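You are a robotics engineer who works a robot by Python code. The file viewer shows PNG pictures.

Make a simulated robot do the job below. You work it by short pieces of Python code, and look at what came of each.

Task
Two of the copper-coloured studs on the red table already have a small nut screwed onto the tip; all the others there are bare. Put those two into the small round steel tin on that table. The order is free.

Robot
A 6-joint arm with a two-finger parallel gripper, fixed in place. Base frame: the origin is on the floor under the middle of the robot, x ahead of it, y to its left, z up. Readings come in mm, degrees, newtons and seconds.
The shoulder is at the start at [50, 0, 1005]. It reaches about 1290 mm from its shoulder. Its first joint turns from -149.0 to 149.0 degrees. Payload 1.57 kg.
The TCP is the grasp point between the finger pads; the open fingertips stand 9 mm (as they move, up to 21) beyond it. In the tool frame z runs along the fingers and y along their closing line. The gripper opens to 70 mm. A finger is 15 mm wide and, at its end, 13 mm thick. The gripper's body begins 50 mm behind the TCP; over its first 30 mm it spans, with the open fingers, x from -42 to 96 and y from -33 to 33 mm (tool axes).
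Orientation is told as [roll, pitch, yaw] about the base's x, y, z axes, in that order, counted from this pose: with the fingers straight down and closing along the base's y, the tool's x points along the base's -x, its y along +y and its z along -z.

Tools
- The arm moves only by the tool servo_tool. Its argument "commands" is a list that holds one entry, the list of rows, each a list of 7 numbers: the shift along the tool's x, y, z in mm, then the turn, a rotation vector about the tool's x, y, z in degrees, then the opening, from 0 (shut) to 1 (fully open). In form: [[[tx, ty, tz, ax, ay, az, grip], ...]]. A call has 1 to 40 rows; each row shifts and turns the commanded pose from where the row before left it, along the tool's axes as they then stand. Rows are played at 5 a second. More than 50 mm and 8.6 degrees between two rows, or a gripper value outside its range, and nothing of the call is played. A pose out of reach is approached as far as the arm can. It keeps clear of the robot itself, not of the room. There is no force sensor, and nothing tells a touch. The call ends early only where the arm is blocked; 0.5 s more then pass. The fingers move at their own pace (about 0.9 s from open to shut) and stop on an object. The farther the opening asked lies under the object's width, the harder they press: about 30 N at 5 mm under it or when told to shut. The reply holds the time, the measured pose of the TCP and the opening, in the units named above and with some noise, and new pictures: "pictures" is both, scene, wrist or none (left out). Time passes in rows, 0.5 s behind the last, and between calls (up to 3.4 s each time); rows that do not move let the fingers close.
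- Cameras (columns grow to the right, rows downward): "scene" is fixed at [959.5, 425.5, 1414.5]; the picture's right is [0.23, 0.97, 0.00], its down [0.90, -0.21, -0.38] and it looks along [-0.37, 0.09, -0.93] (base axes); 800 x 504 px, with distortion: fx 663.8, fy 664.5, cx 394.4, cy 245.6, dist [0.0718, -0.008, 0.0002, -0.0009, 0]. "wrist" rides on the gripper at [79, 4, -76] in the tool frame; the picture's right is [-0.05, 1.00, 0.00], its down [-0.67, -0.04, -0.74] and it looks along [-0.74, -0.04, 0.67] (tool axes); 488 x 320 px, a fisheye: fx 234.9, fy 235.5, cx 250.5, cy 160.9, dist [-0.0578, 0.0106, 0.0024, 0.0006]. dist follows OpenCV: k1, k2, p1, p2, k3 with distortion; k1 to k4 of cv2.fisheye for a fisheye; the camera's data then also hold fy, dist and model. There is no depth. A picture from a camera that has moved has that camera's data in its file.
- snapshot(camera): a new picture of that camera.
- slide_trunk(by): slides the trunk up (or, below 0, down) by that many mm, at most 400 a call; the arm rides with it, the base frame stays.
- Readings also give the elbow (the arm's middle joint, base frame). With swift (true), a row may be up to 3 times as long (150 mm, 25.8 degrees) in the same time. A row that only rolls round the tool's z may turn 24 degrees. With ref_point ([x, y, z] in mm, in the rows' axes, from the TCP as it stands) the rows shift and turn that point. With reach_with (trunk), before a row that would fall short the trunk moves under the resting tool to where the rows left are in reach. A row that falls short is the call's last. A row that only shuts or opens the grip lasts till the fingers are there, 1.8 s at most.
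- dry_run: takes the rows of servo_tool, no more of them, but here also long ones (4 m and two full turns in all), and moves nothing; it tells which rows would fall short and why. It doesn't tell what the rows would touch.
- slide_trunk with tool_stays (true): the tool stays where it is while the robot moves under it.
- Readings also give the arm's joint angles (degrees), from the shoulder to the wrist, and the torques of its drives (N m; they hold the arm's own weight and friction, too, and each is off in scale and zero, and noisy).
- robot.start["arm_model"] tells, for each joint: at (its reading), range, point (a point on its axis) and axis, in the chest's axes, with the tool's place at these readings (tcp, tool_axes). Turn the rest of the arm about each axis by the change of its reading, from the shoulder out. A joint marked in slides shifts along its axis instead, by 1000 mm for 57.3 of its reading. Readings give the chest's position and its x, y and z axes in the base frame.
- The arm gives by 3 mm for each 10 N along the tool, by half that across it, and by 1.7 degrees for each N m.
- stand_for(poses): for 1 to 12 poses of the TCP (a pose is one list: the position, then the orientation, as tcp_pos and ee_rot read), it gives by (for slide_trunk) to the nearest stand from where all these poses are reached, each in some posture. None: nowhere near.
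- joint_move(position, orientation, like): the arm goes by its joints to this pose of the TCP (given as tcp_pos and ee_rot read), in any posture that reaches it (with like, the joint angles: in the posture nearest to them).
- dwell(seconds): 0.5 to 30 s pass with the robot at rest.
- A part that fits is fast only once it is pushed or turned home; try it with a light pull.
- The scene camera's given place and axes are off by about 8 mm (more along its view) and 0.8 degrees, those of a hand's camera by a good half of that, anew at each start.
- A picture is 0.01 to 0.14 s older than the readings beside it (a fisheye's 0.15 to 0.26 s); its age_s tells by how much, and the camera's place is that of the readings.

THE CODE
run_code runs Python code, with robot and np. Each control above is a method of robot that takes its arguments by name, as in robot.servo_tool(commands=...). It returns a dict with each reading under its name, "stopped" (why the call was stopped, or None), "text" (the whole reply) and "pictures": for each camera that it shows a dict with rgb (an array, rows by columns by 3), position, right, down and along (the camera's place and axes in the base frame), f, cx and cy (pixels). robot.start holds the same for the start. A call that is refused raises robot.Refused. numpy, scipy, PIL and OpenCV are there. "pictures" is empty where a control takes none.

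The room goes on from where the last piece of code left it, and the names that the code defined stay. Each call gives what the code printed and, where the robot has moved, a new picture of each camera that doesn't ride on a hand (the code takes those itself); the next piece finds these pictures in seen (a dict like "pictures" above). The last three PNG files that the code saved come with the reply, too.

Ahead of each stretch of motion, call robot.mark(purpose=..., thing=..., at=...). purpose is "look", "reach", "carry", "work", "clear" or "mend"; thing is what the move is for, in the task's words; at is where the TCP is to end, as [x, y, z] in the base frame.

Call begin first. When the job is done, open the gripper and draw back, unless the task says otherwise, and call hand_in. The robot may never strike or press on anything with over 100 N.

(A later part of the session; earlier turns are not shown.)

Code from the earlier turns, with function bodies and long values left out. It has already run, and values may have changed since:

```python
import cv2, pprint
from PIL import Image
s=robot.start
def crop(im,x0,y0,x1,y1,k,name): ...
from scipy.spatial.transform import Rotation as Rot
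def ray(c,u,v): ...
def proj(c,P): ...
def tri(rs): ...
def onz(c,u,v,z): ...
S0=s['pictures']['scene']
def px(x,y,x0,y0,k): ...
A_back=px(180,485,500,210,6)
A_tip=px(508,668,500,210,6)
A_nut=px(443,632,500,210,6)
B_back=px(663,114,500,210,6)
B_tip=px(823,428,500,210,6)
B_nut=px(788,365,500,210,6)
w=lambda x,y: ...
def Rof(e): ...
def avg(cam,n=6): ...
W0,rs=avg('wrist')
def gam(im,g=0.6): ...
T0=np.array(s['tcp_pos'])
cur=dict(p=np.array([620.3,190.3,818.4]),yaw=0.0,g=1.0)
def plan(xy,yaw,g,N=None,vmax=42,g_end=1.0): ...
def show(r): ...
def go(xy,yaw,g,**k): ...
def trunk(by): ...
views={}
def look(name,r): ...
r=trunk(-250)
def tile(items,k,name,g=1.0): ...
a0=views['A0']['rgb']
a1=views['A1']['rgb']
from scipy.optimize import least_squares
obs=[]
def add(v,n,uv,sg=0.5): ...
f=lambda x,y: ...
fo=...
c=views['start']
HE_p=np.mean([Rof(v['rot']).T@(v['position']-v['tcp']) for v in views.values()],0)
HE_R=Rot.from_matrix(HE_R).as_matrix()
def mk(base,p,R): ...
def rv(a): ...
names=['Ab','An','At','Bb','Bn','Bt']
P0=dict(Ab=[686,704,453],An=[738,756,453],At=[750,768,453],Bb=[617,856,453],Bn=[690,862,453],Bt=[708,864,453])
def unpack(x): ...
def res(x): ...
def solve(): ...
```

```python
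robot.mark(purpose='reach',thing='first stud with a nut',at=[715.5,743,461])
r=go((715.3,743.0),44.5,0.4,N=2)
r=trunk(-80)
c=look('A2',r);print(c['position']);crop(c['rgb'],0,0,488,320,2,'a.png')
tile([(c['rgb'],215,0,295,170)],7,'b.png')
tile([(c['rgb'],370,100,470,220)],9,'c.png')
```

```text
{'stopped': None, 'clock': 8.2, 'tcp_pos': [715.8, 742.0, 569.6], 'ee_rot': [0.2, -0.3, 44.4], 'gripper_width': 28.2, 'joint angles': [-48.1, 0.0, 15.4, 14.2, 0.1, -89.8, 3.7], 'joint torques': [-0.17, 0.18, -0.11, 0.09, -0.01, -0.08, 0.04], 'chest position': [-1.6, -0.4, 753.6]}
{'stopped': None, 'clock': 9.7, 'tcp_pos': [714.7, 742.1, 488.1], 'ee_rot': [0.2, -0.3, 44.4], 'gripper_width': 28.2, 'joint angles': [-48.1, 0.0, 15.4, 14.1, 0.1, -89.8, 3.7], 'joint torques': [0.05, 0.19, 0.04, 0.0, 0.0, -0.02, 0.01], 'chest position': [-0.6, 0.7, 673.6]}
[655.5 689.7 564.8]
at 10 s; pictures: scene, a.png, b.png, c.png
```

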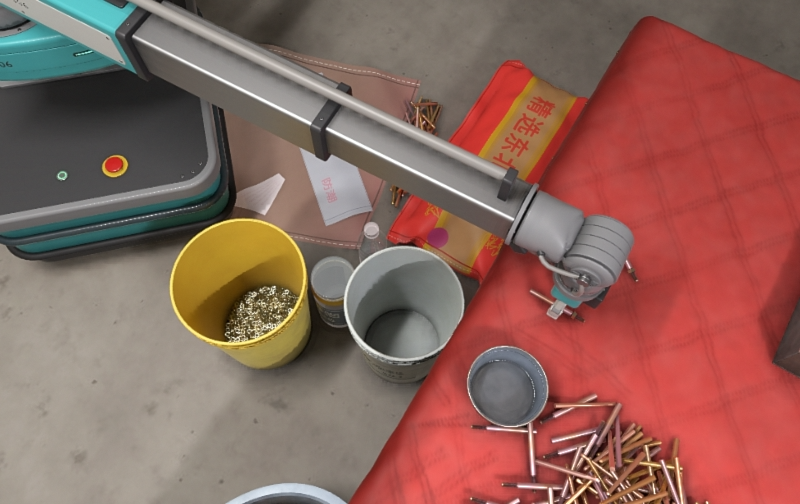

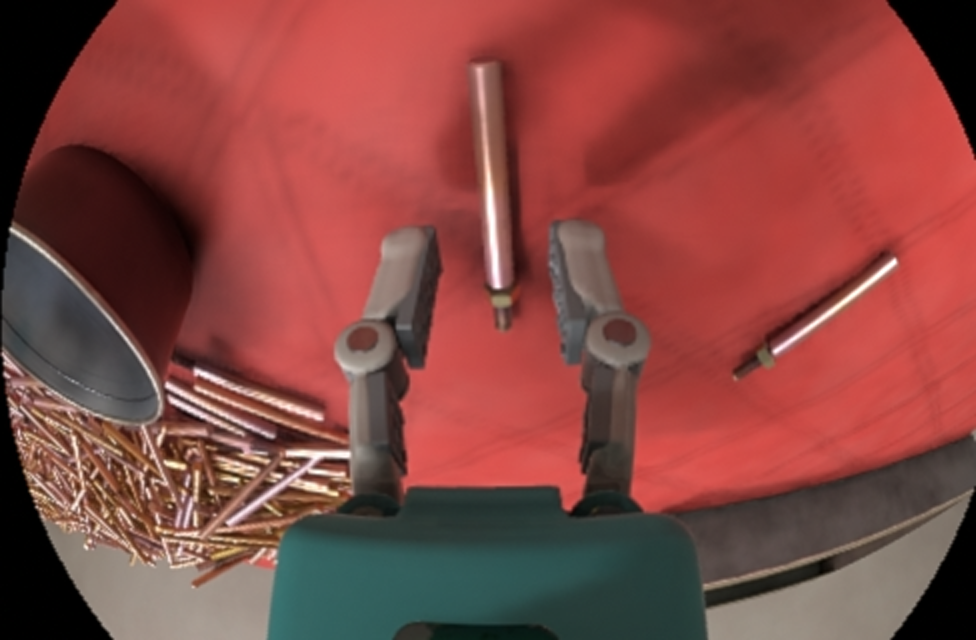

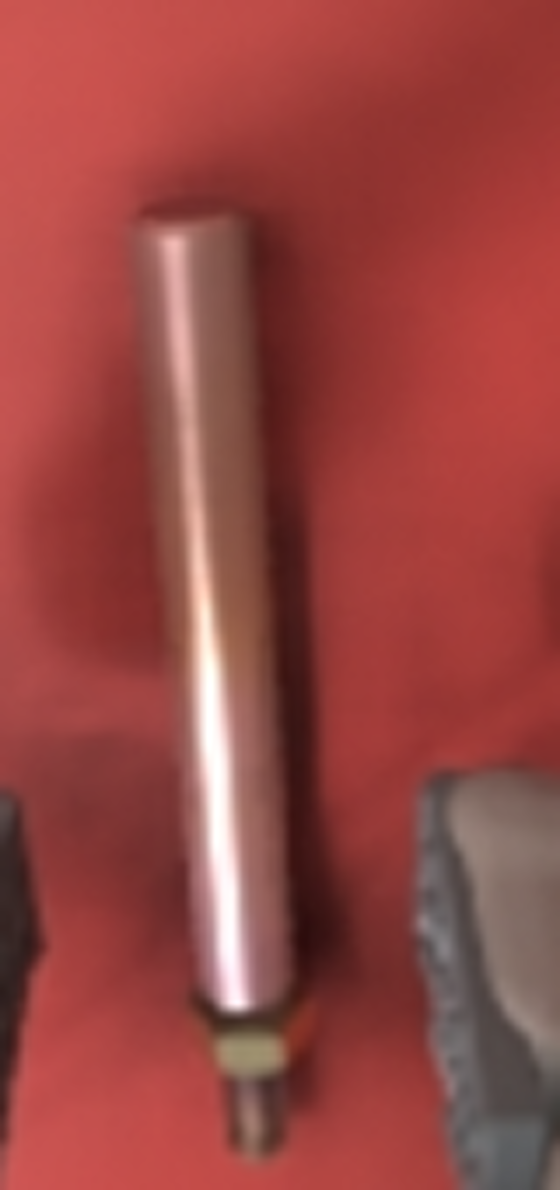

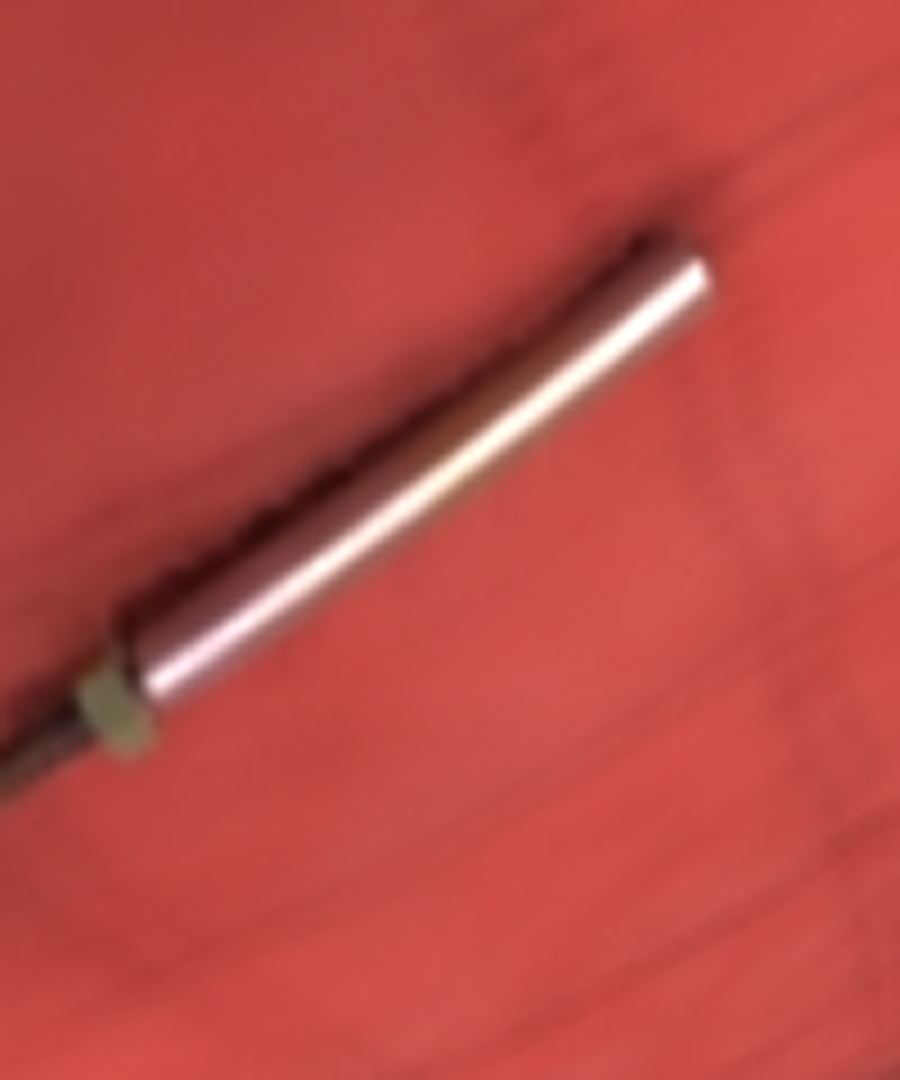

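```python
f=lambda x,y:px(x,y,215,0,7)
add('A2','Ab',f(192,215));add('A2','An',f(255,1022),1.0);add('A2','At',f(257,1142),1.0)
f=lambda x,y:px(x,y,370,100,9)
add('A2','Bb',f(692,262),1.0);add('A2','Bn',f(125,695),1.0)
x,cams,P=solve()
print(np.linalg.norm(P['At']-P['Ab']))
v=views['A2'];mid=(P['Ab']+P['At'])/2
print('mid in tool',Rof(v['rot']).T@(mid-v['tcp']))
# stud diameter
for (a,b,row) in [(135,252,260),(165,275,600),(192,295,950)]:
    Pa=onz(cams['A2'],*px(a,row,215,0,7),443.3);Pb=onz(cams['A2'],*px(b,row,215,0,7),443.3);print(np.linalg.norm(Pa-Pb))
tile([(views['A1']['rgb'],30,15,155,145)],8,'a.png',0.8)
tile([(views['A0']['rgb'],125,0,205,60)],10,'b.png',0.8)
tile([(S0['rgb'],458,336,558,436)],10,'c.png',0.8)
```

```text
cost 127.09048200571188 67
wrist [-5.1   2.89  4.57  0.15  0.29 -0.03] [0.59 0.31 0.89 0.11 0.17 0.16]
scene [-3.95  5.94 -3.01  0.32  0.42 -0.16]
fing [ 1.57  7.07 20.3  32.54  8.81] [0.41 0.12 0.64 0.34 0.59]
Ab [682.6 711.3 450.6] [0.7 0.6 1.5]
An [735.  762.7 451.7] [0.9 0.9 1.4]
At [747.3 774.7 451.8] [1.  1.  1.4]
Bb [613.7 865.6 450.8] [0.9 1.4 1.6]
Bn [686.9 871.3 451.6] [0.9 1.4 1.5]
Bt [705.  872.8 451.6] [0.9 1.4 1.5]
[ 0.2 -0.5  0.5  0.2 -0.2  0.2  0.3  0.4  0.  -0.3 -0.9 -0.1  0.4  0.1
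  0.3  0.6 -0.3 -0.5 -1.   0.2 -0.2  0.9 -0.3  1.2  0.9  0.   1.4  1.5
  0.7  1.1  0.9  0.   0.1 -0.9 -0.7  0.7 -1.4 -1.5 -0.8  0.1  0.4 -0.1
 -0.5 -1.7  0.5 -0.8 -0.5 -1.2 -1.2 -0.8 -0.7  1.1 -1.4 -1.4 -0.  -0.9
  1.4  1.8  1.2  0.1  1.3 -1.4 -1.  -0.7 -2.9  1.1 -1.5  0.1 -1.6 -0.8
  1.3 -0.7  1.9  0.8  1.5  0.6  2.9 -1.1 -0.1  0.2 -1.9  0.6]
90.60010983450235
mid in tool [-0.61038129  0.31320911 36.87165751]
8.417494901161142
8.85894092385613
9.778420051581772
at 10 s; pictures: a.png, b.png, c.png
```

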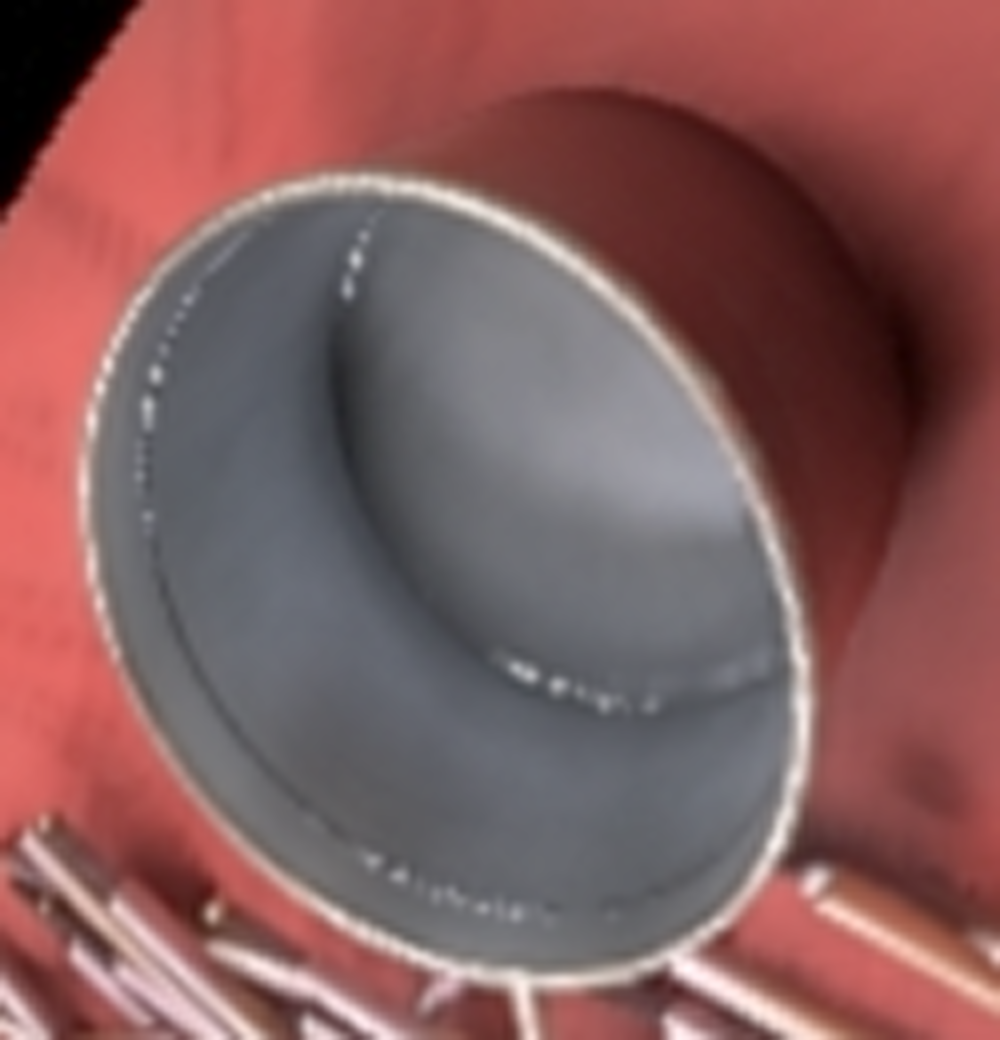

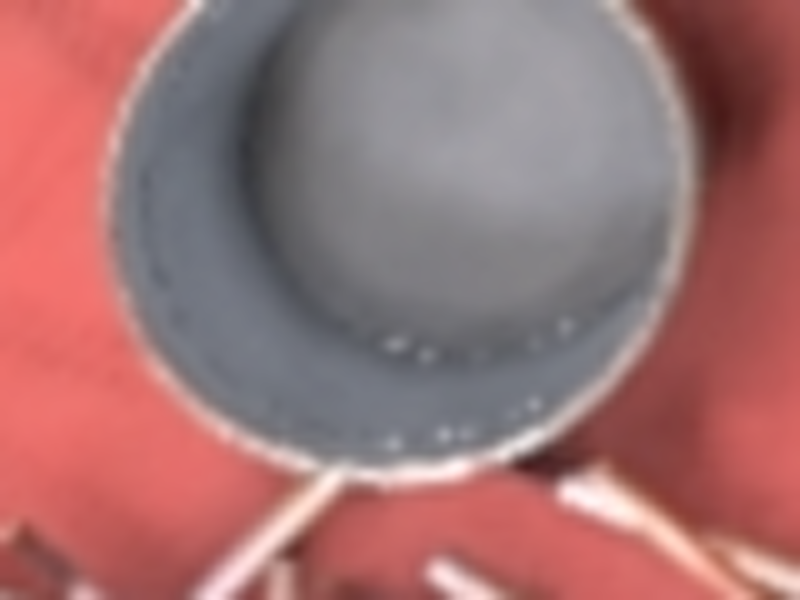

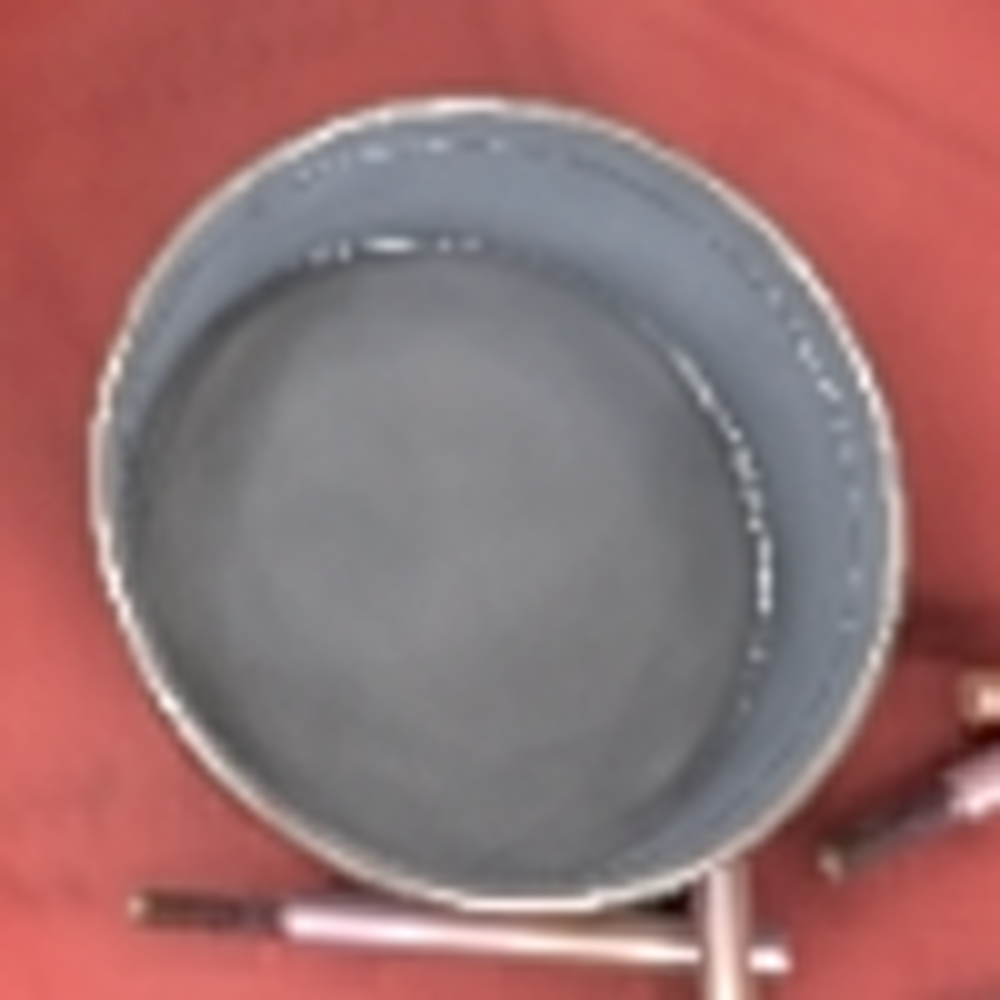

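```python
from scipy import ndimage as ni
X0,Y0,X1,Y1=520,520,960,1000
gx,gy=np.meshgrid(np.arange(X0,X1,1.0),np.arange(Y0,Y1,1.0))
def rect(c,z):
    G=np.stack([gx.ravel(),gy.ravel(),np.full(gx.size,z)],1)
    uv=proj(c,G).reshape(gx.shape+(2,)).astype(np.float32)
    front=((G-c['position'])@c['along']>0).reshape(gx.shape)
    im=cv2.remap(c['rgb'].astype(np.float32),uv[...,0],uv[...,1],cv2.INTER_CUBIC)
    im[~front]=0
    return im
S0a=dict(S0)
def hp(im):
    g=np.log(np.clip(im[...,0]+im[...,1]+im[...,2],5,None))
    return ni.gaussian_filter(g,1.2)-ni.gaussian_filter(g,5)
outs=[]
for n in ('scene','A0','A1','A2'):
    h=hp(rect(cams[n],446));outs.append(np.clip(128+h*2500,0,255).astype(np.uint8))
Image.fromarray(np.vstack([np.hstack(outs[:2]),np.hstack(outs[2:])])).resize((1320,1440)).save('a.png')
```

```text
at 10 s; pictures: a.png
```

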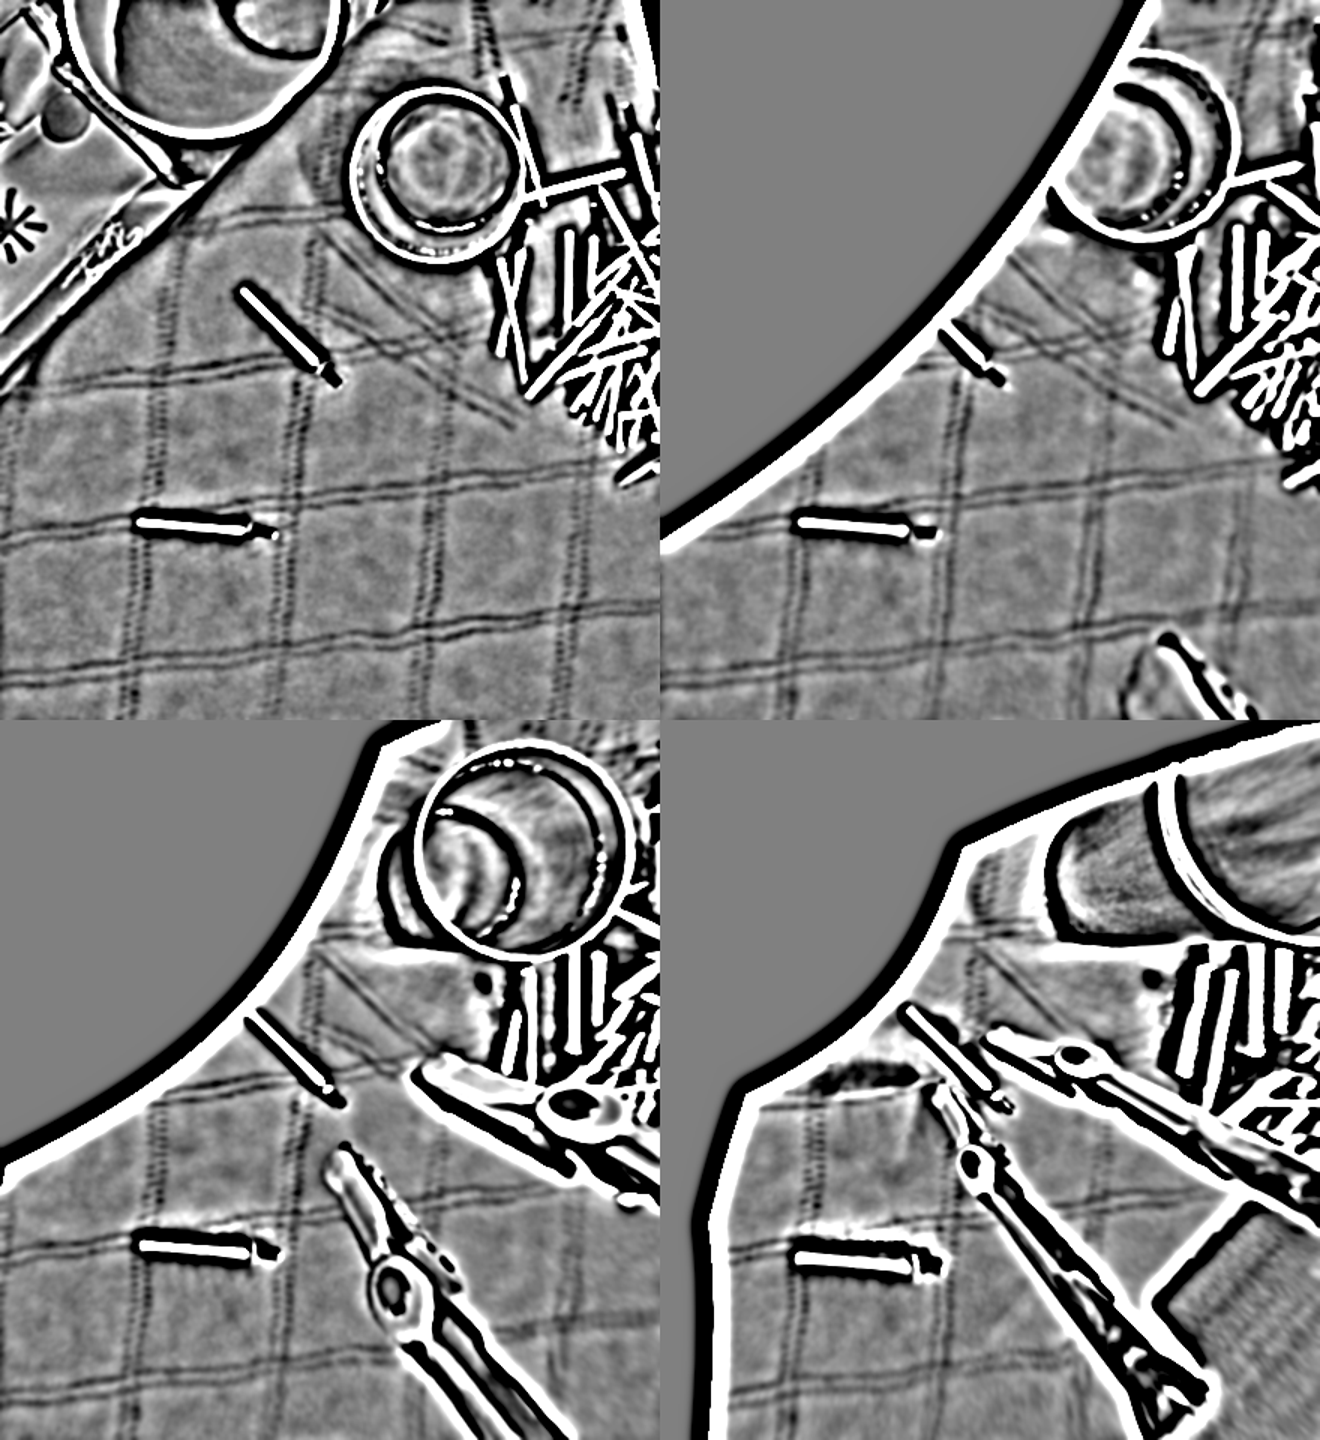

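```python
X0,Y0,X1,Y1=480,520,1000,1120
gx,gy=np.meshgrid(np.arange(X0,X1,1.0),np.arange(Y0,Y1,1.0))
def prep(c,z):
    im=rect(c,z);R_,G_,B_=im[...,0],im[...,1],im[...,2]
    m=(R_>115)&(R_>2.0*G_)&(R_>2.0*B_)
    m=ni.binary_erosion(m,iterations=6)
    g=np.log(np.clip(im.sum(2),5,None));mf=m.astype(float)
    nb=lambda s_:ni.gaussian_filter(g*mf,s_)/np.maximum(ni.gaussian_filter(mf,s_),1e-3)
    return np.clip(nb(1.3)-nb(4.5),-.06,.06)*mf,m
def match(h0,m0,h1,m1,i,j,R=22,S=6):
    a=h0[i-R:i+R+1,j-R:j+R+1];ma=m0[i-R:i+R+1,j-R:j+R+1]
    if (ma&m1[i-R:i+R+1,j-R:j+R+1]).mean()<0.75: return None
    C=np.zeros((2*S+1,2*S+1))
    for di in range(-S,S+1):
        for dj in range(-S,S+1):
            b=h1[i-R+di:i+R+1+di,j-R+dj:j+R+1+dj];m=ma&m1[i-R+di:i+R+1+di,j-R+dj:j+R+1+dj]
            aa=a[m]-a[m].mean();bb=b[m]-b[m].mean();C[di+S,dj+S]=aa@bb/np.sqrt((aa@aa)*(bb@bb)+1e-12)
    k,l=np.unravel_index(C.argmax(),C.shape)
    if C[k,l]<0.65 or min(k,l)==0 or max(k,l)==2*S: return None
    H=np.array([[C[k,l+1]+C[k,l-1]-2*C[k,l],(C[k+1,l+1]+C[k-1,l-1]-C[k+1,l-1]-C[k-1,l+1])/4],[0,C[k+1,l]+C[k-1,l]-2*C[k,l]]]);H[1,0]=H[0,1]
    if np.linalg.eigvalsh(-H)[0]<0.02: return None
    g=np.array([C[k,l+1]-C[k,l-1],C[k+1,l]-C[k-1,l]])/2
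    return np.array([l-S,k-S])-np.linalg.solve(H,g)
def texmatches(cams,z,vs):
    h0,m0=prep(cams['scene'],z);M=[]
    for n in vs:
        h1,m1=prep(cams[n],z);k=0
        for i in range(30,gx.shape[0]-30,20):
            for j in range(30,gx.shape[1]-30,20):
                d=match(h0,m0,h1,m1,i,j)
                if d is None: continue
                p=np.array([gx[i,j],gy[i,j],z]);q=p+np.r_[d,0]
                M.append((n,proj(cams['scene'],p)[0],proj(cams[n],q)[0]));k+=1
        print(n,k)
    return M
M=texmatches(cams,446,['A0','A1','A2'])
rim={'scene':[px(a,b,458,336,10) for a,b in [(480,103),(300,150),(150,285),(97,470),(150,675),(320,860),(540,907),(720,858),(850,725),(900,540),(850,345),(700,175)]],
 'A1':[px(a,b,30,15,8) for a,b in [(350,182),(220,225),(125,330),(85,480),(110,650),(200,800),(350,922),(540,980),(700,940),(785,830),(803,700),(760,510),(660,335),(520,225)]],
 'A0':[px(a,b,125,0,10) for a,b in [(190,15),(125,110),(108,220),(145,345),(240,440),(390,477),(530,435),(640,330),(690,180),(665,65),(625,8)]]}
def rays(c,uv):
    K=np.array([[c['f'],0,c['cx']],[0,c['fy'],c['cy']],[0,0,1]]);p=np.array(uv,float).reshape(-1,1,2)
    q=(cv2.fisheye.undistortPoints(p,K,np.array(c['dist'])) if c['model']=='fisheye' else cv2.undistortPoints(p,K,np.array(c['dist'])))[:,0]
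    return q[:,:1]*c['right']+q[:,1:]*c['down']+c['along']
def onzs(c,uv,z):
    d=rays(c,uv);return c['position']+d*((z-c['position'][2])/d[:,2:])
def res2(xx):
    x=xx[:-5];zt,tx,ty,tz,tr=xx[-5:]
    cams,fp,P,dv=unpack(x);r0=res(x);r0[:2*len(obs)]*=0.4;out=[r0]
    for n in views:
        mm=[m for m in M if m[0]==n]
        if not mm: continue
        a=onzs(cams['scene'],[m[1] for m in mm],zt);b=onzs(cams[n],[m[2] for m in mm],zt)
        out.append(((a-b)[:,:2]/0.6).ravel())
    for n,uv in rim.items():
        a=onzs(cams[n],uv,tz);out.append((np.hypot(a[:,0]-tx,a[:,1]-ty)-tr)/0.5)
    return np.concatenate(out)
def solve2(x,e=(446,825,620,505,55)):
    x=np.r_[x,np.zeros(17+18+6*len(views)-len(x))]
    so=least_squares(res2,np.r_[x,e],loss='soft_l1',f_scale=1.5);xx=so.x;sd=np.sqrt(np.diag(np.linalg.inv(so.jac.T@so.jac)))
    x=xx[:-5];cams,fp,P,dv=unpack(x)
    print('cost',so.cost*2,len(so.fun)-len(xx));print('wrist',x[:6].round(2),sd[:6].round(2));print('scene',x[6:12].round(2));print('fing',fp.round(2))
    for i,n in enumerate(names): print(n,P[n].round(1),sd[17+3*i:20+3*i].round(1))
    print('table,tin',xx[-5:].round(2),sd[-5:].round(2));print(dv.reshape(-1,6).round(2))
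    return x,xx[-5:],cams,P
x,e,cams,P=solve2(x)
M=texmatches(cams,e[0],['A0','A1','A2'])
x,e,cams,P=solve2(x,e)
```

```text
A0 220
A1 178
A2 105
cost 660.3197091298042 1105
wrist [-4.3   2.78  4.61  0.09 -0.   -0.09] [0.85 0.34 1.1  0.09 0.09 0.19]
scene [ 3.89  3.47 -3.39  0.48  0.91 -0.12]
fing [ 1.82  7.18 20.4  32.57  8.85]
Ab [682.4 711.3 453.4] [0.9 0.9 1.9]
An [734.6 762.8 454.8] [1.3 1.3 1.8]
At [746.9 774.7 455.1] [1.3 1.3 1.8]
Bb [612.8 866.4 453.4] [1.4 1.8 1.9]
Bn [686.4 871.7 454.8] [1.3 1.7 1.8]
Bt [704.5 873.3 455.1] [1.4 1.7 1.8]
table,tin [448.57 819.27 625.86 498.13  54.49] [1.28 0.94 0.77 1.27 0.16]
[[-0.    0.01  0.02  0.02  0.    0.01]
 [ 0.34 -1.21 -0.44 -0.16  0.19 -0.23]
 [-0.21  0.54  6.05  0.14 -0.13  0.06]
 [-0.11  0.12 -0.27  0.02 -0.1   0.09]]
A0 219
A1 193
A2 103
cost 645.1352945265608 1129
wrist [-4.28  2.8   4.64  0.1  -0.02 -0.09] [0.85 0.34 1.1  0.09 0.1  0.19]
scene [ 3.93  3.51 -3.09  0.47  0.9  -0.11]
fing [ 1.82  7.18 20.39 32.56  8.85]
Ab [682.4 711.4 453.3] [0.9 0.9 1.9]
An [734.7 762.8 454.8] [1.3 1.3 1.8]
At [747.  774.7 455.1] [1.3 1.3 1.8]
Bb [612.9 866.5 453.4] [1.4 1.8 1.9]
Bn [686.5 871.8 454.8] [1.3 1.7 1.8]
Bt [704.6 873.4 455.1] [1.4 1.7 1.8]
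table,tin [448.52 819.36 625.84 498.09  54.52] [1.28 0.94 0.77 1.27 0.16]
[[-0.01  0.01  0.02  0.02  0.    0.01]
 [ 0.37 -1.25 -0.43 -0.16  0.21 -0.22]
 [-0.3   0.45  6.07  0.16 -0.15  0.05]
 [-0.05  0.16 -0.28  0.01 -0.1   0.1 ]]
at 10 s; pictures: none, as the robot has not moved
```

```python
c=look('A3',r);print(c['position'],c['age_s'],views['A2']['age_s'])
tile([(views['A2']['rgb'],215,0,295,170),(c['rgb'],215,0,295,170)],7,'b.png')
print(np.abs(c['rgb'].astype(float)-views['A2']['rgb']).mean())
```

```text
[655.5 689.7 564.8] 0.232 0.232
3.478233862704918
at 10 s; pictures: b.png
```

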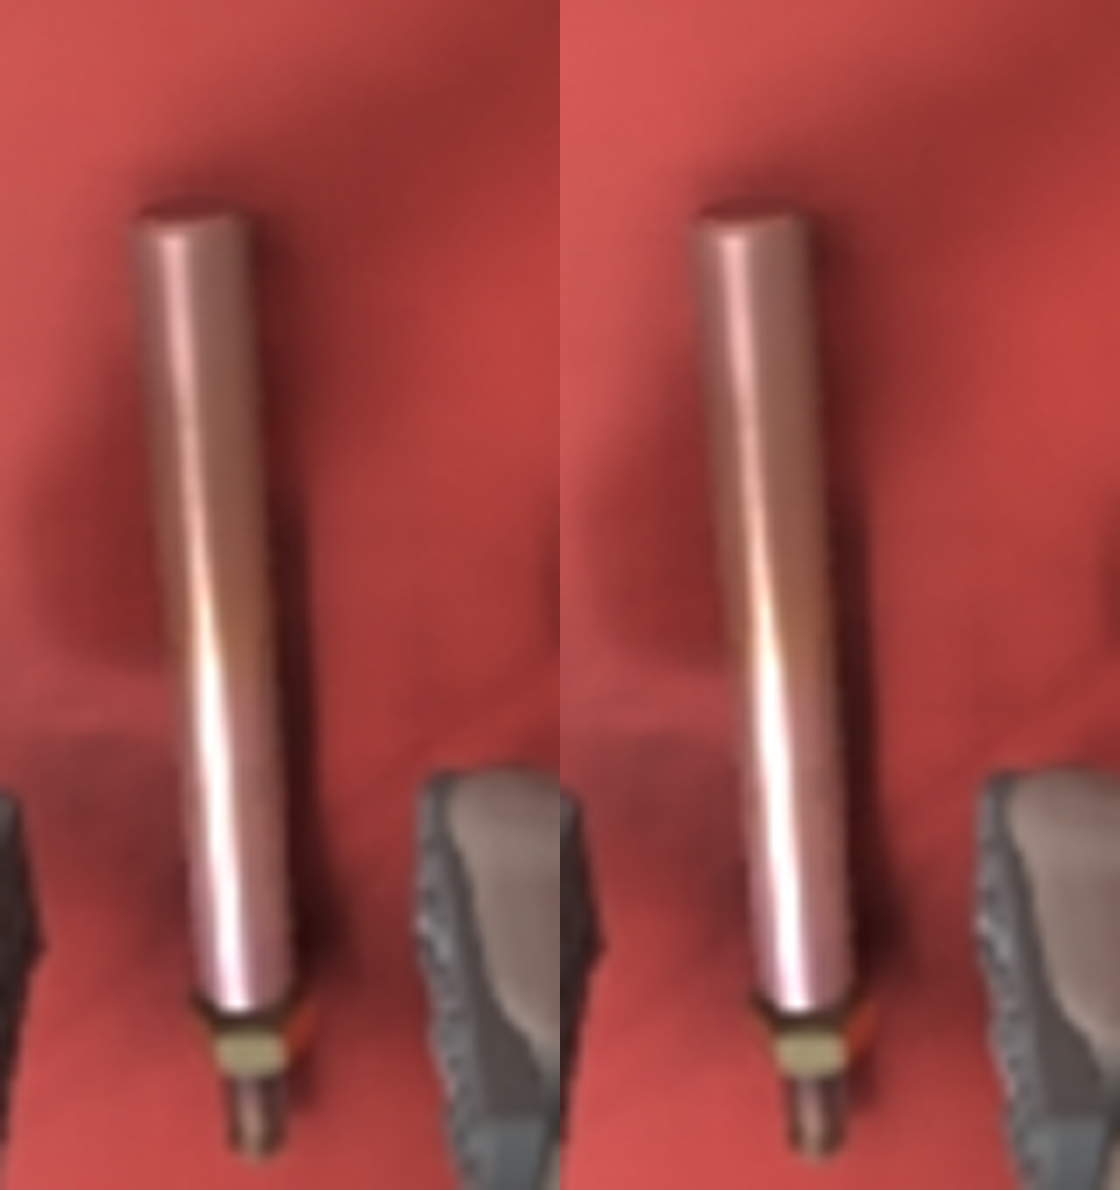

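```python
r=robot.dwell(seconds=0.5);show(r)
c=look('A3',r);print(c['position'],c['age_s'])
tile([(views['A2']['rgb'],215,0,295,170),(c['rgb'],215,0,295,170)],7,'b.png')
cams['A3']=dict(cams['A2']);cams['A3']['rgb']=c['rgb']
loose={'A1':10,'A2':10}
def res(x):
    cams,fp,P,dv=unpack(x);out=[]
    for v,n,uv,sg in obs: out+=list((proj(cams[v],P[n])[0]-uv)/sg)
    gap,hw,z28,L,z70=fp
    for wv,sd,nf,tb,uv in fo:
        out+=list((proj(cams['tool'],np.array([nf*hw,sd*(wv+gap)/2,(z70 if wv>60 else z28)-tb*L]))[0]-uv)/0.7)
    out+=list(x[0:3]/3)+list(x[3:6]/0.35)+list(x[6:9]/7)+list(x[9:12]/0.6)
    out+=[gap/2,(hw-7.5)/0.5,(z70-9)/0.6]
    sg=np.array([[.7,.7,loose.get(n,.7),.12,.12,.12] for n in views])
    out+=list((dv.reshape(-1,6)/sg).ravel())
    out+=[(P['Ab'][2]-P['Bb'][2])/0.5,(P['An'][2]-P['Bn'][2])/0.5,(P['At'][2]-P['Bt'][2])/0.5,(P['An'][2]-P['Ab'][2]-1.5)/1,(P['At'][2]-P['An'][2]-0.3)/0.5]
    return np.array(out)
M=texmatches(cams,e[0],['A0','A1','A2','A3'])
x,e,cams,P=solve2(x,e)
```

```text
{'stopped': None, 'clock': 10.2, 'tcp_pos': [714.7, 742.1, 488.1], 'ee_rot': [0.2, -0.3, 44.4], 'gripper_width': 28.2, 'joint angles': [-48.1, 0.0, 15.4, 14.1, 0.1, -89.8, 3.7], 'joint torques': [-0.17, 0.21, 0.11, -0.18, -0.01, -0.02, 0.01], 'chest position': [-0.6, 0.7, 673.6]}
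[655.5 689.7 564.8] 0.244
A0 219
A1 193
A2 104
A3 98
cost 744.27469866839 1327
wrist [-4.19  2.88  4.64  0.15 -0.06 -0.08] [0.85 0.33 1.1  0.07 0.08 0.19]
scene [ 3.44  3.75 -4.23  0.47  0.9  -0.14]
fing [ 1.86  7.19 20.38 32.56  8.84]
Ab [682.4 711.3 453.4] [1.  0.9 2.2]
An [734.6 762.7 454.8] [1.3 1.3 2.1]
At [746.9 774.6 455.1] [1.4 1.4 2.2]
Bb [613.  866.3 453.4] [1.4 1.9 2.3]
Bn [686.5 871.6 454.8] [1.3 1.8 2.2]
Bt [704.6 873.1 455.1] [1.4 1.8 2.2]
table,tin [448.59 819.09 625.83 498.19  54.44] [1.8  1.15 0.83 1.7  0.26]
[[-0.02  0.05  0.06  0.03  0.    0.01]
 [ 0.51 -1.41 -1.06 -0.12  0.27 -0.23]
 [-0.28  0.47  5.92  0.15 -0.09  0.03]
 [-0.03  0.19 -0.46  0.03 -0.06  0.07]
 [-0.17  0.15  0.95 -0.04 -0.12  0.05]]
at 10 s; pictures: scene, b.png
```

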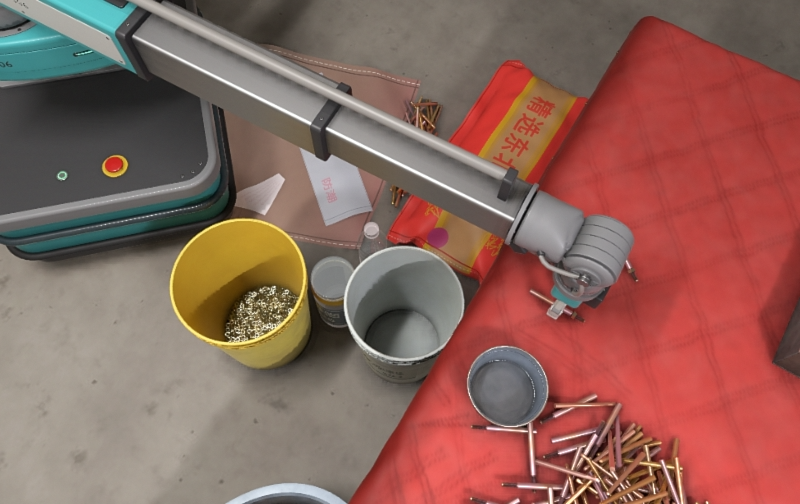

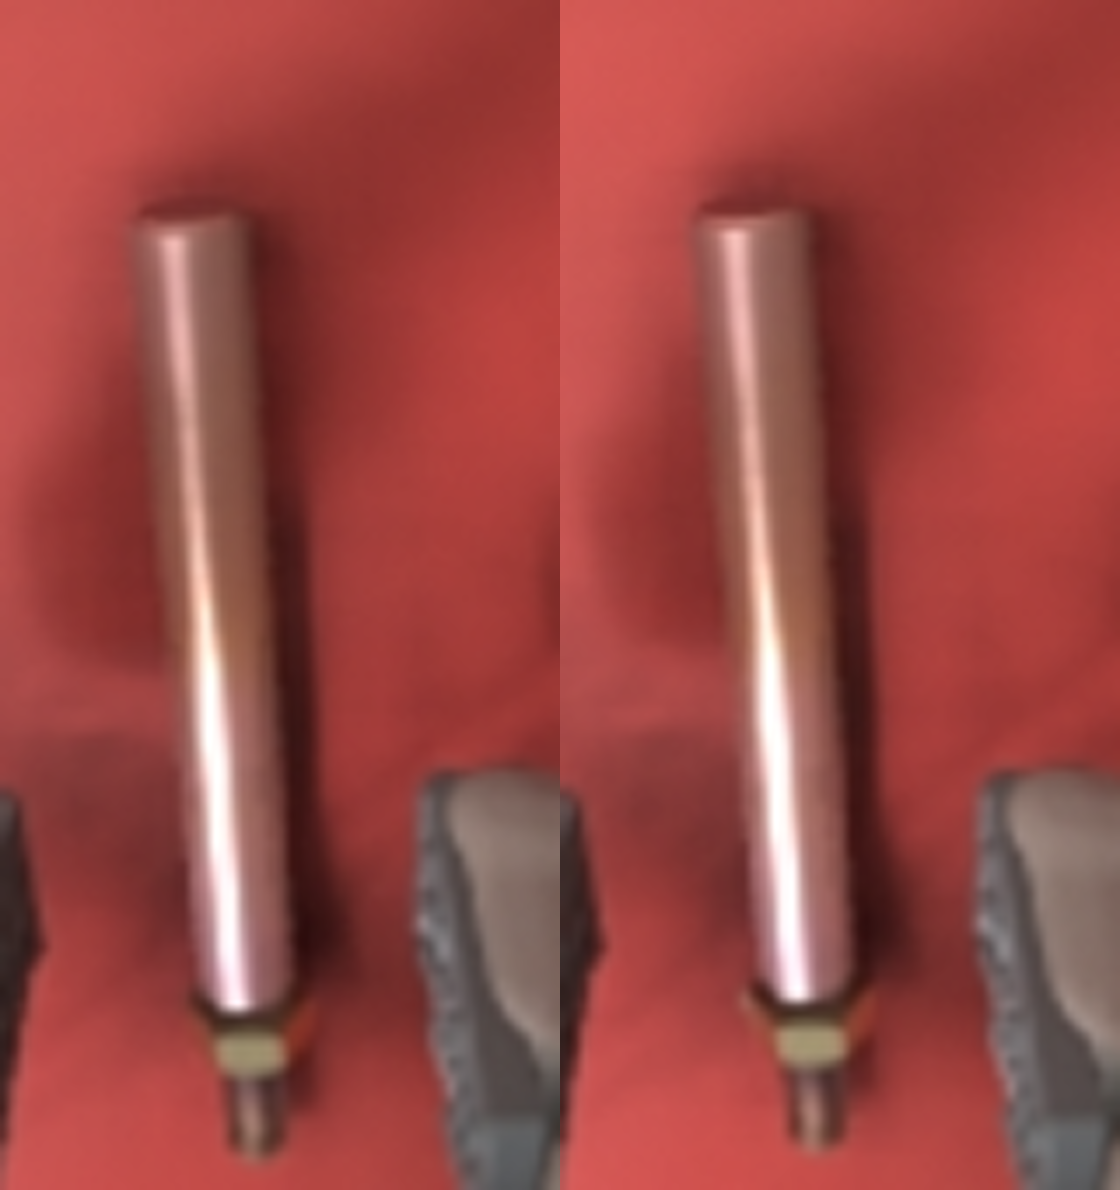

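```python
robot.mark(purpose='reach',thing='first stud with a nut',at=[715,742.5,470])
r=trunk(-18.5)
r=robot.servo_tool(commands=[[[0,0,0,0,0,0,0.0]]]);cur['g']=0.0;show(r)
c,_=avg('wrist',4);GA=c;GA['tcp']=np.array(r['tcp_pos']);GA['rot']=np.array(r['ee_rot'])
crop(c['rgb'],0,0,488,320,2,'a.png');tile([(c['rgb'],195,20,305,210)],6,'b.png')
```

```text
{'stopped': None, 'clock': 11.2, 'tcp_pos': [715.4, 743.0, 470.1], 'ee_rot': [0.2, -0.3, 44.4], 'gripper_width': 28.2, 'joint angles': [-48.2, 0.0, 15.4, 14.2, 0.0, -89.8, 3.7], 'joint torques': [0.01, 0.2, -0.06, -0.06, -0.04, -0.09, 0.02], 'chest position': [-1.0, -0.7, 655.6]}
{'stopped': None, 'clock': 12.3, 'tcp_pos': [715.2, 742.7, 470.5], 'ee_rot': [0.1, -0.2, 44.4], 'gripper_width': 8.3, 'joint angles': [-48.2, 0.0, 15.4, 14.2, 0.0, -89.9, 3.7], 'joint torques': [-0.06, 0.19, 0.14, 0.0, -0.04, 0.05, 0.01], 'chest position': [-1.1, -0.9, 655.6]}
at 12 s; pictures: scene, a.png, b.png
```

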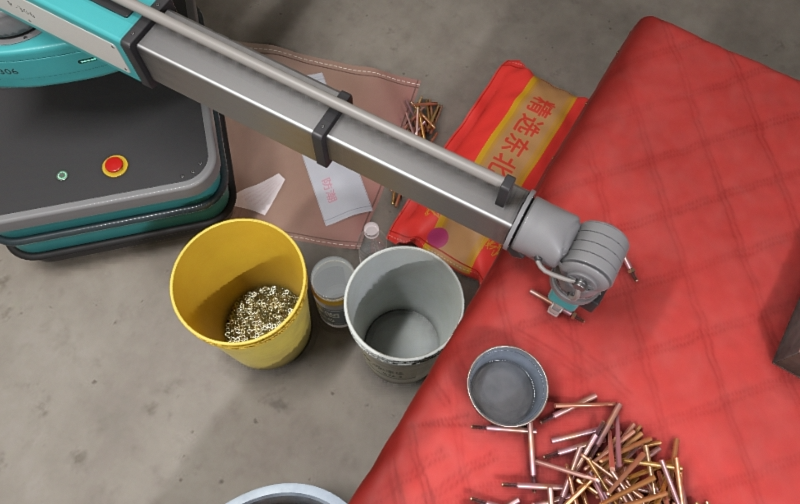

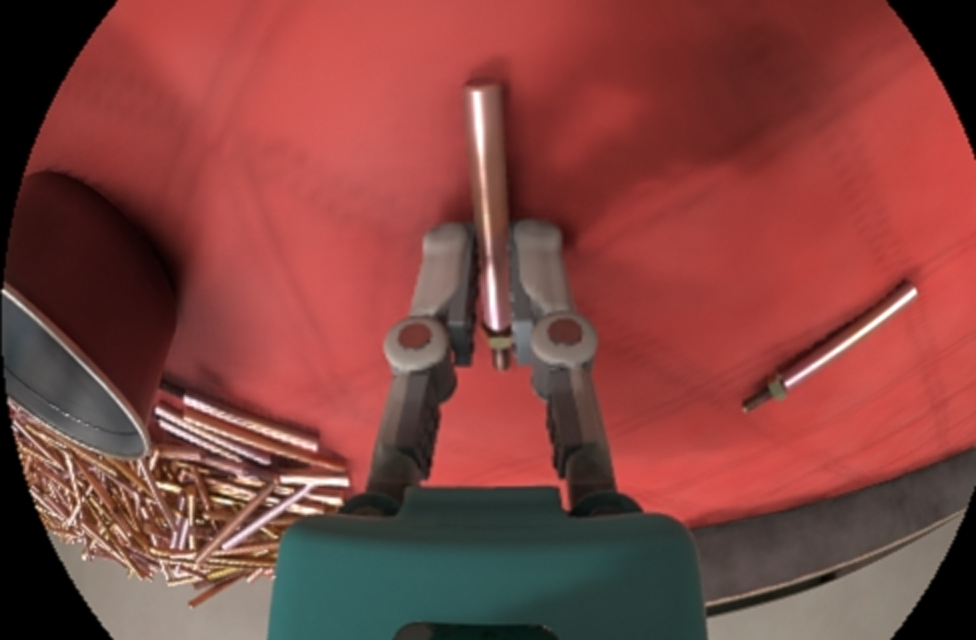

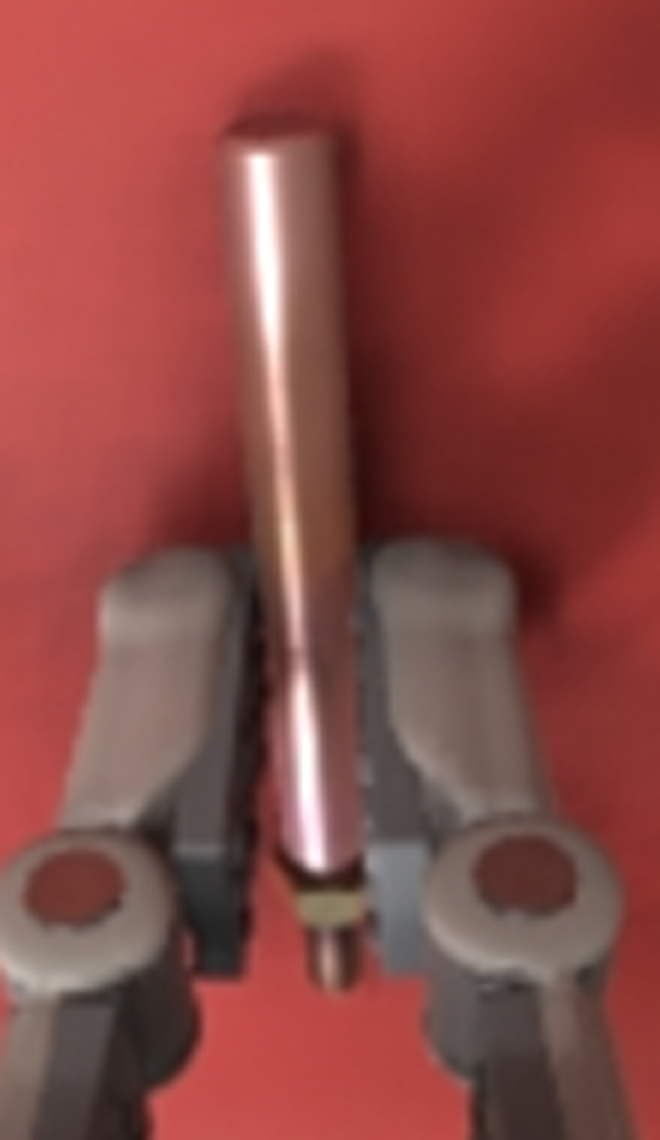

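```python
for n,pts,a in (('scene',[(400,245),(220,320),(130,470),(690,370),(765,570),(720,750),(600,870)],(458,336,10)),('A1',[(335,370),(350,270),(400,560),(520,670),(650,705),(770,680)],(30,15,8))):
    q=onzs(cams[n],[px(*p,*a) for p in pts],451.5);print(n,np.hypot(q[:,0]-e[1],q[:,1]-e[2]).round(1))
ct=cams['tool']
for p in [(278,133),(335,975)]:
    print(onz(ct,*px(*p,195,20,6),17.0).round(1))
robot.mark(purpose='carry',thing='first stud with a nut, to the steel tin',at=[819,626,477])
r=trunk(65)
assert 6<r['gripper_width']<10
r=go((819.1,625.8),44.5,0.0,N=7)
c=look('T0',r);crop(c['rgb'],0,0,488,320,2,'a.png')
```

```text
scene [45.9 46.1 46.3 46.4 45.5 45.1 46.3]
A1 [45.4 45.8 44.3 44.8 45.1 46. ]
[44.6  0.5 17. ]
[-45.5  -0.5  17. ]
{'stopped': None, 'clock': 13.6, 'tcp_pos': [714.8, 742.8, 534.1], 'ee_rot': [0.1, -0.3, 44.4], 'gripper_width': 8.3, 'joint angles': [-48.2, 0.0, 15.4, 14.1, 0.0, -89.8, 3.7], 'joint torques': [-0.09, 0.17, 0.08, 0.21, -0.01, -0.02, 0.01], 'chest position': [0.8, -0.8, 721.2]}
{'stopped': None, 'clock': 15.9, 'tcp_pos': [819.7, 624.9, 534.4], 'ee_rot': [0.1, -0.3, 44.4], 'gripper_width': 8.3, 'joint angles': [-39.1, 0.0, 15.2, 14.0, 0.0, -89.8, -5.3], 'joint torques': [-0.34, 0.19, 0.03, 0.03, 0.0, -0.02, 0.01], 'chest position': [0.8, -0.8, 720.9]}
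at 16 s; pictures: scene, a.png
```

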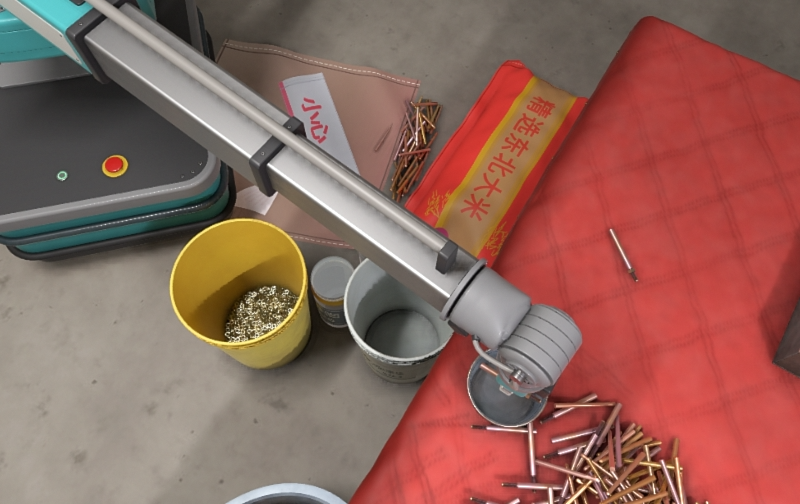

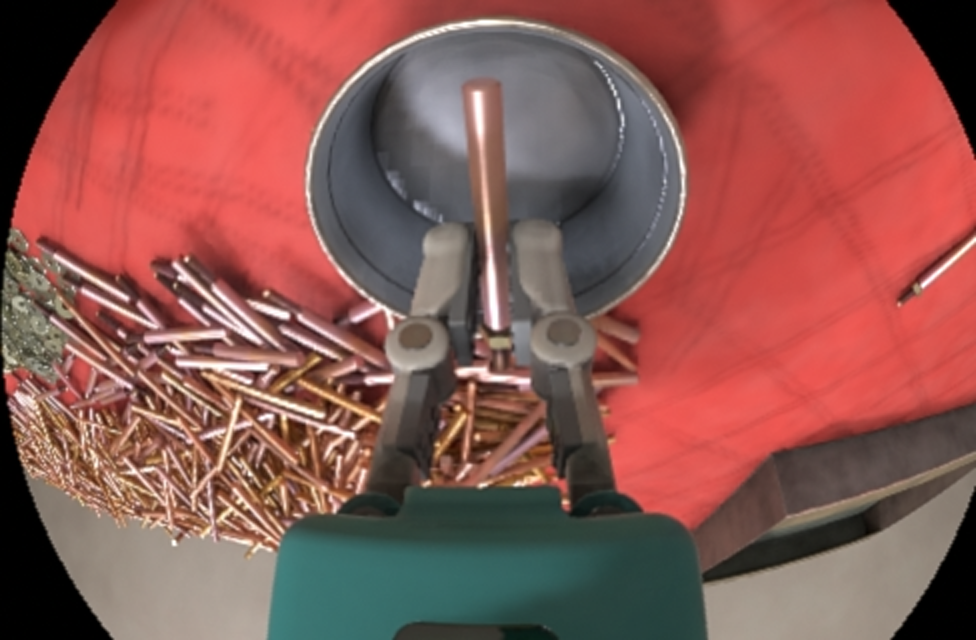

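```python
def camat(v):
    R=Rof(v['rot']);ct=cams['tool'];return mk(v,v['tcp']+R@ct['position'],R@np.stack([ct['right'],ct['down'],ct['along']],1))
def rimfit(v,zr=498.2):
    c=camat(v);g=v['rgb'].astype(float).sum(2);pts=[]
    for a in np.radians(np.arange(0,360,6)):
        rr=np.arange(50,59,0.1);Q=np.stack([e[1]+rr*np.cos(a),e[2]+rr*np.sin(a),np.full(len(rr),zr)],1)
        uv=proj(c,Q)
        if uv[:,1].min()<1 or (185<uv[45,0]<305 and uv[45,1]>105): continue
        val=ni.map_coordinates(v['rgb'][...,1].astype(float),[uv[:,1],uv[:,0]],order=1)
        pts.append(uv[ni.gaussian_filter1d(val,3).argmax()])
    def f(p):
        q=onzs(c,pts,p[2]);return np.hypot(q[:,0]-p[0],q[:,1]-p[1])-e[4]
    so=least_squares(f,[e[1],e[2],zr],loss='soft_l1',f_scale=0.3)
    print('rim',so.x.round(1),len(pts),so.fun.std().round(2),'in tool',(Rof(v['rot']).T@(so.x-v['tcp'])).round(1));return so.x,c
tc,c=rimfit(views['T0'])
k=5;im=cv2.resize(gam(c['rgb'],0.7)[0:200,140:360],None,fx=k,fy=k,interpolation=cv2.INTER_CUBIC)
a=np.radians(np.arange(0,360,5))
for rr,z,col in ((e[4],tc[2],(0,255,0)),(46,451.5,(255,255,0))):
    for u,v_ in proj(c,np.stack([tc[0]+rr*np.cos(a),tc[1]+rr*np.sin(a),np.full(len(a),z)],1)):
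        cv2.circle(im,(int((u-140+.5)*k),int((v_+.5)*k)),2,col,-1)
Image.fromarray(im).save('a.png')
tile([(GA['rgb'],195,20,305,210),(c['rgb'],195,20,305,210)],5,'b.png')
```

```text
rim [820.1 625.1 498.5] 44 0.16 in tool [-0.3 -0.2 35.9]
at 16 s; pictures: a.png, b.png
```

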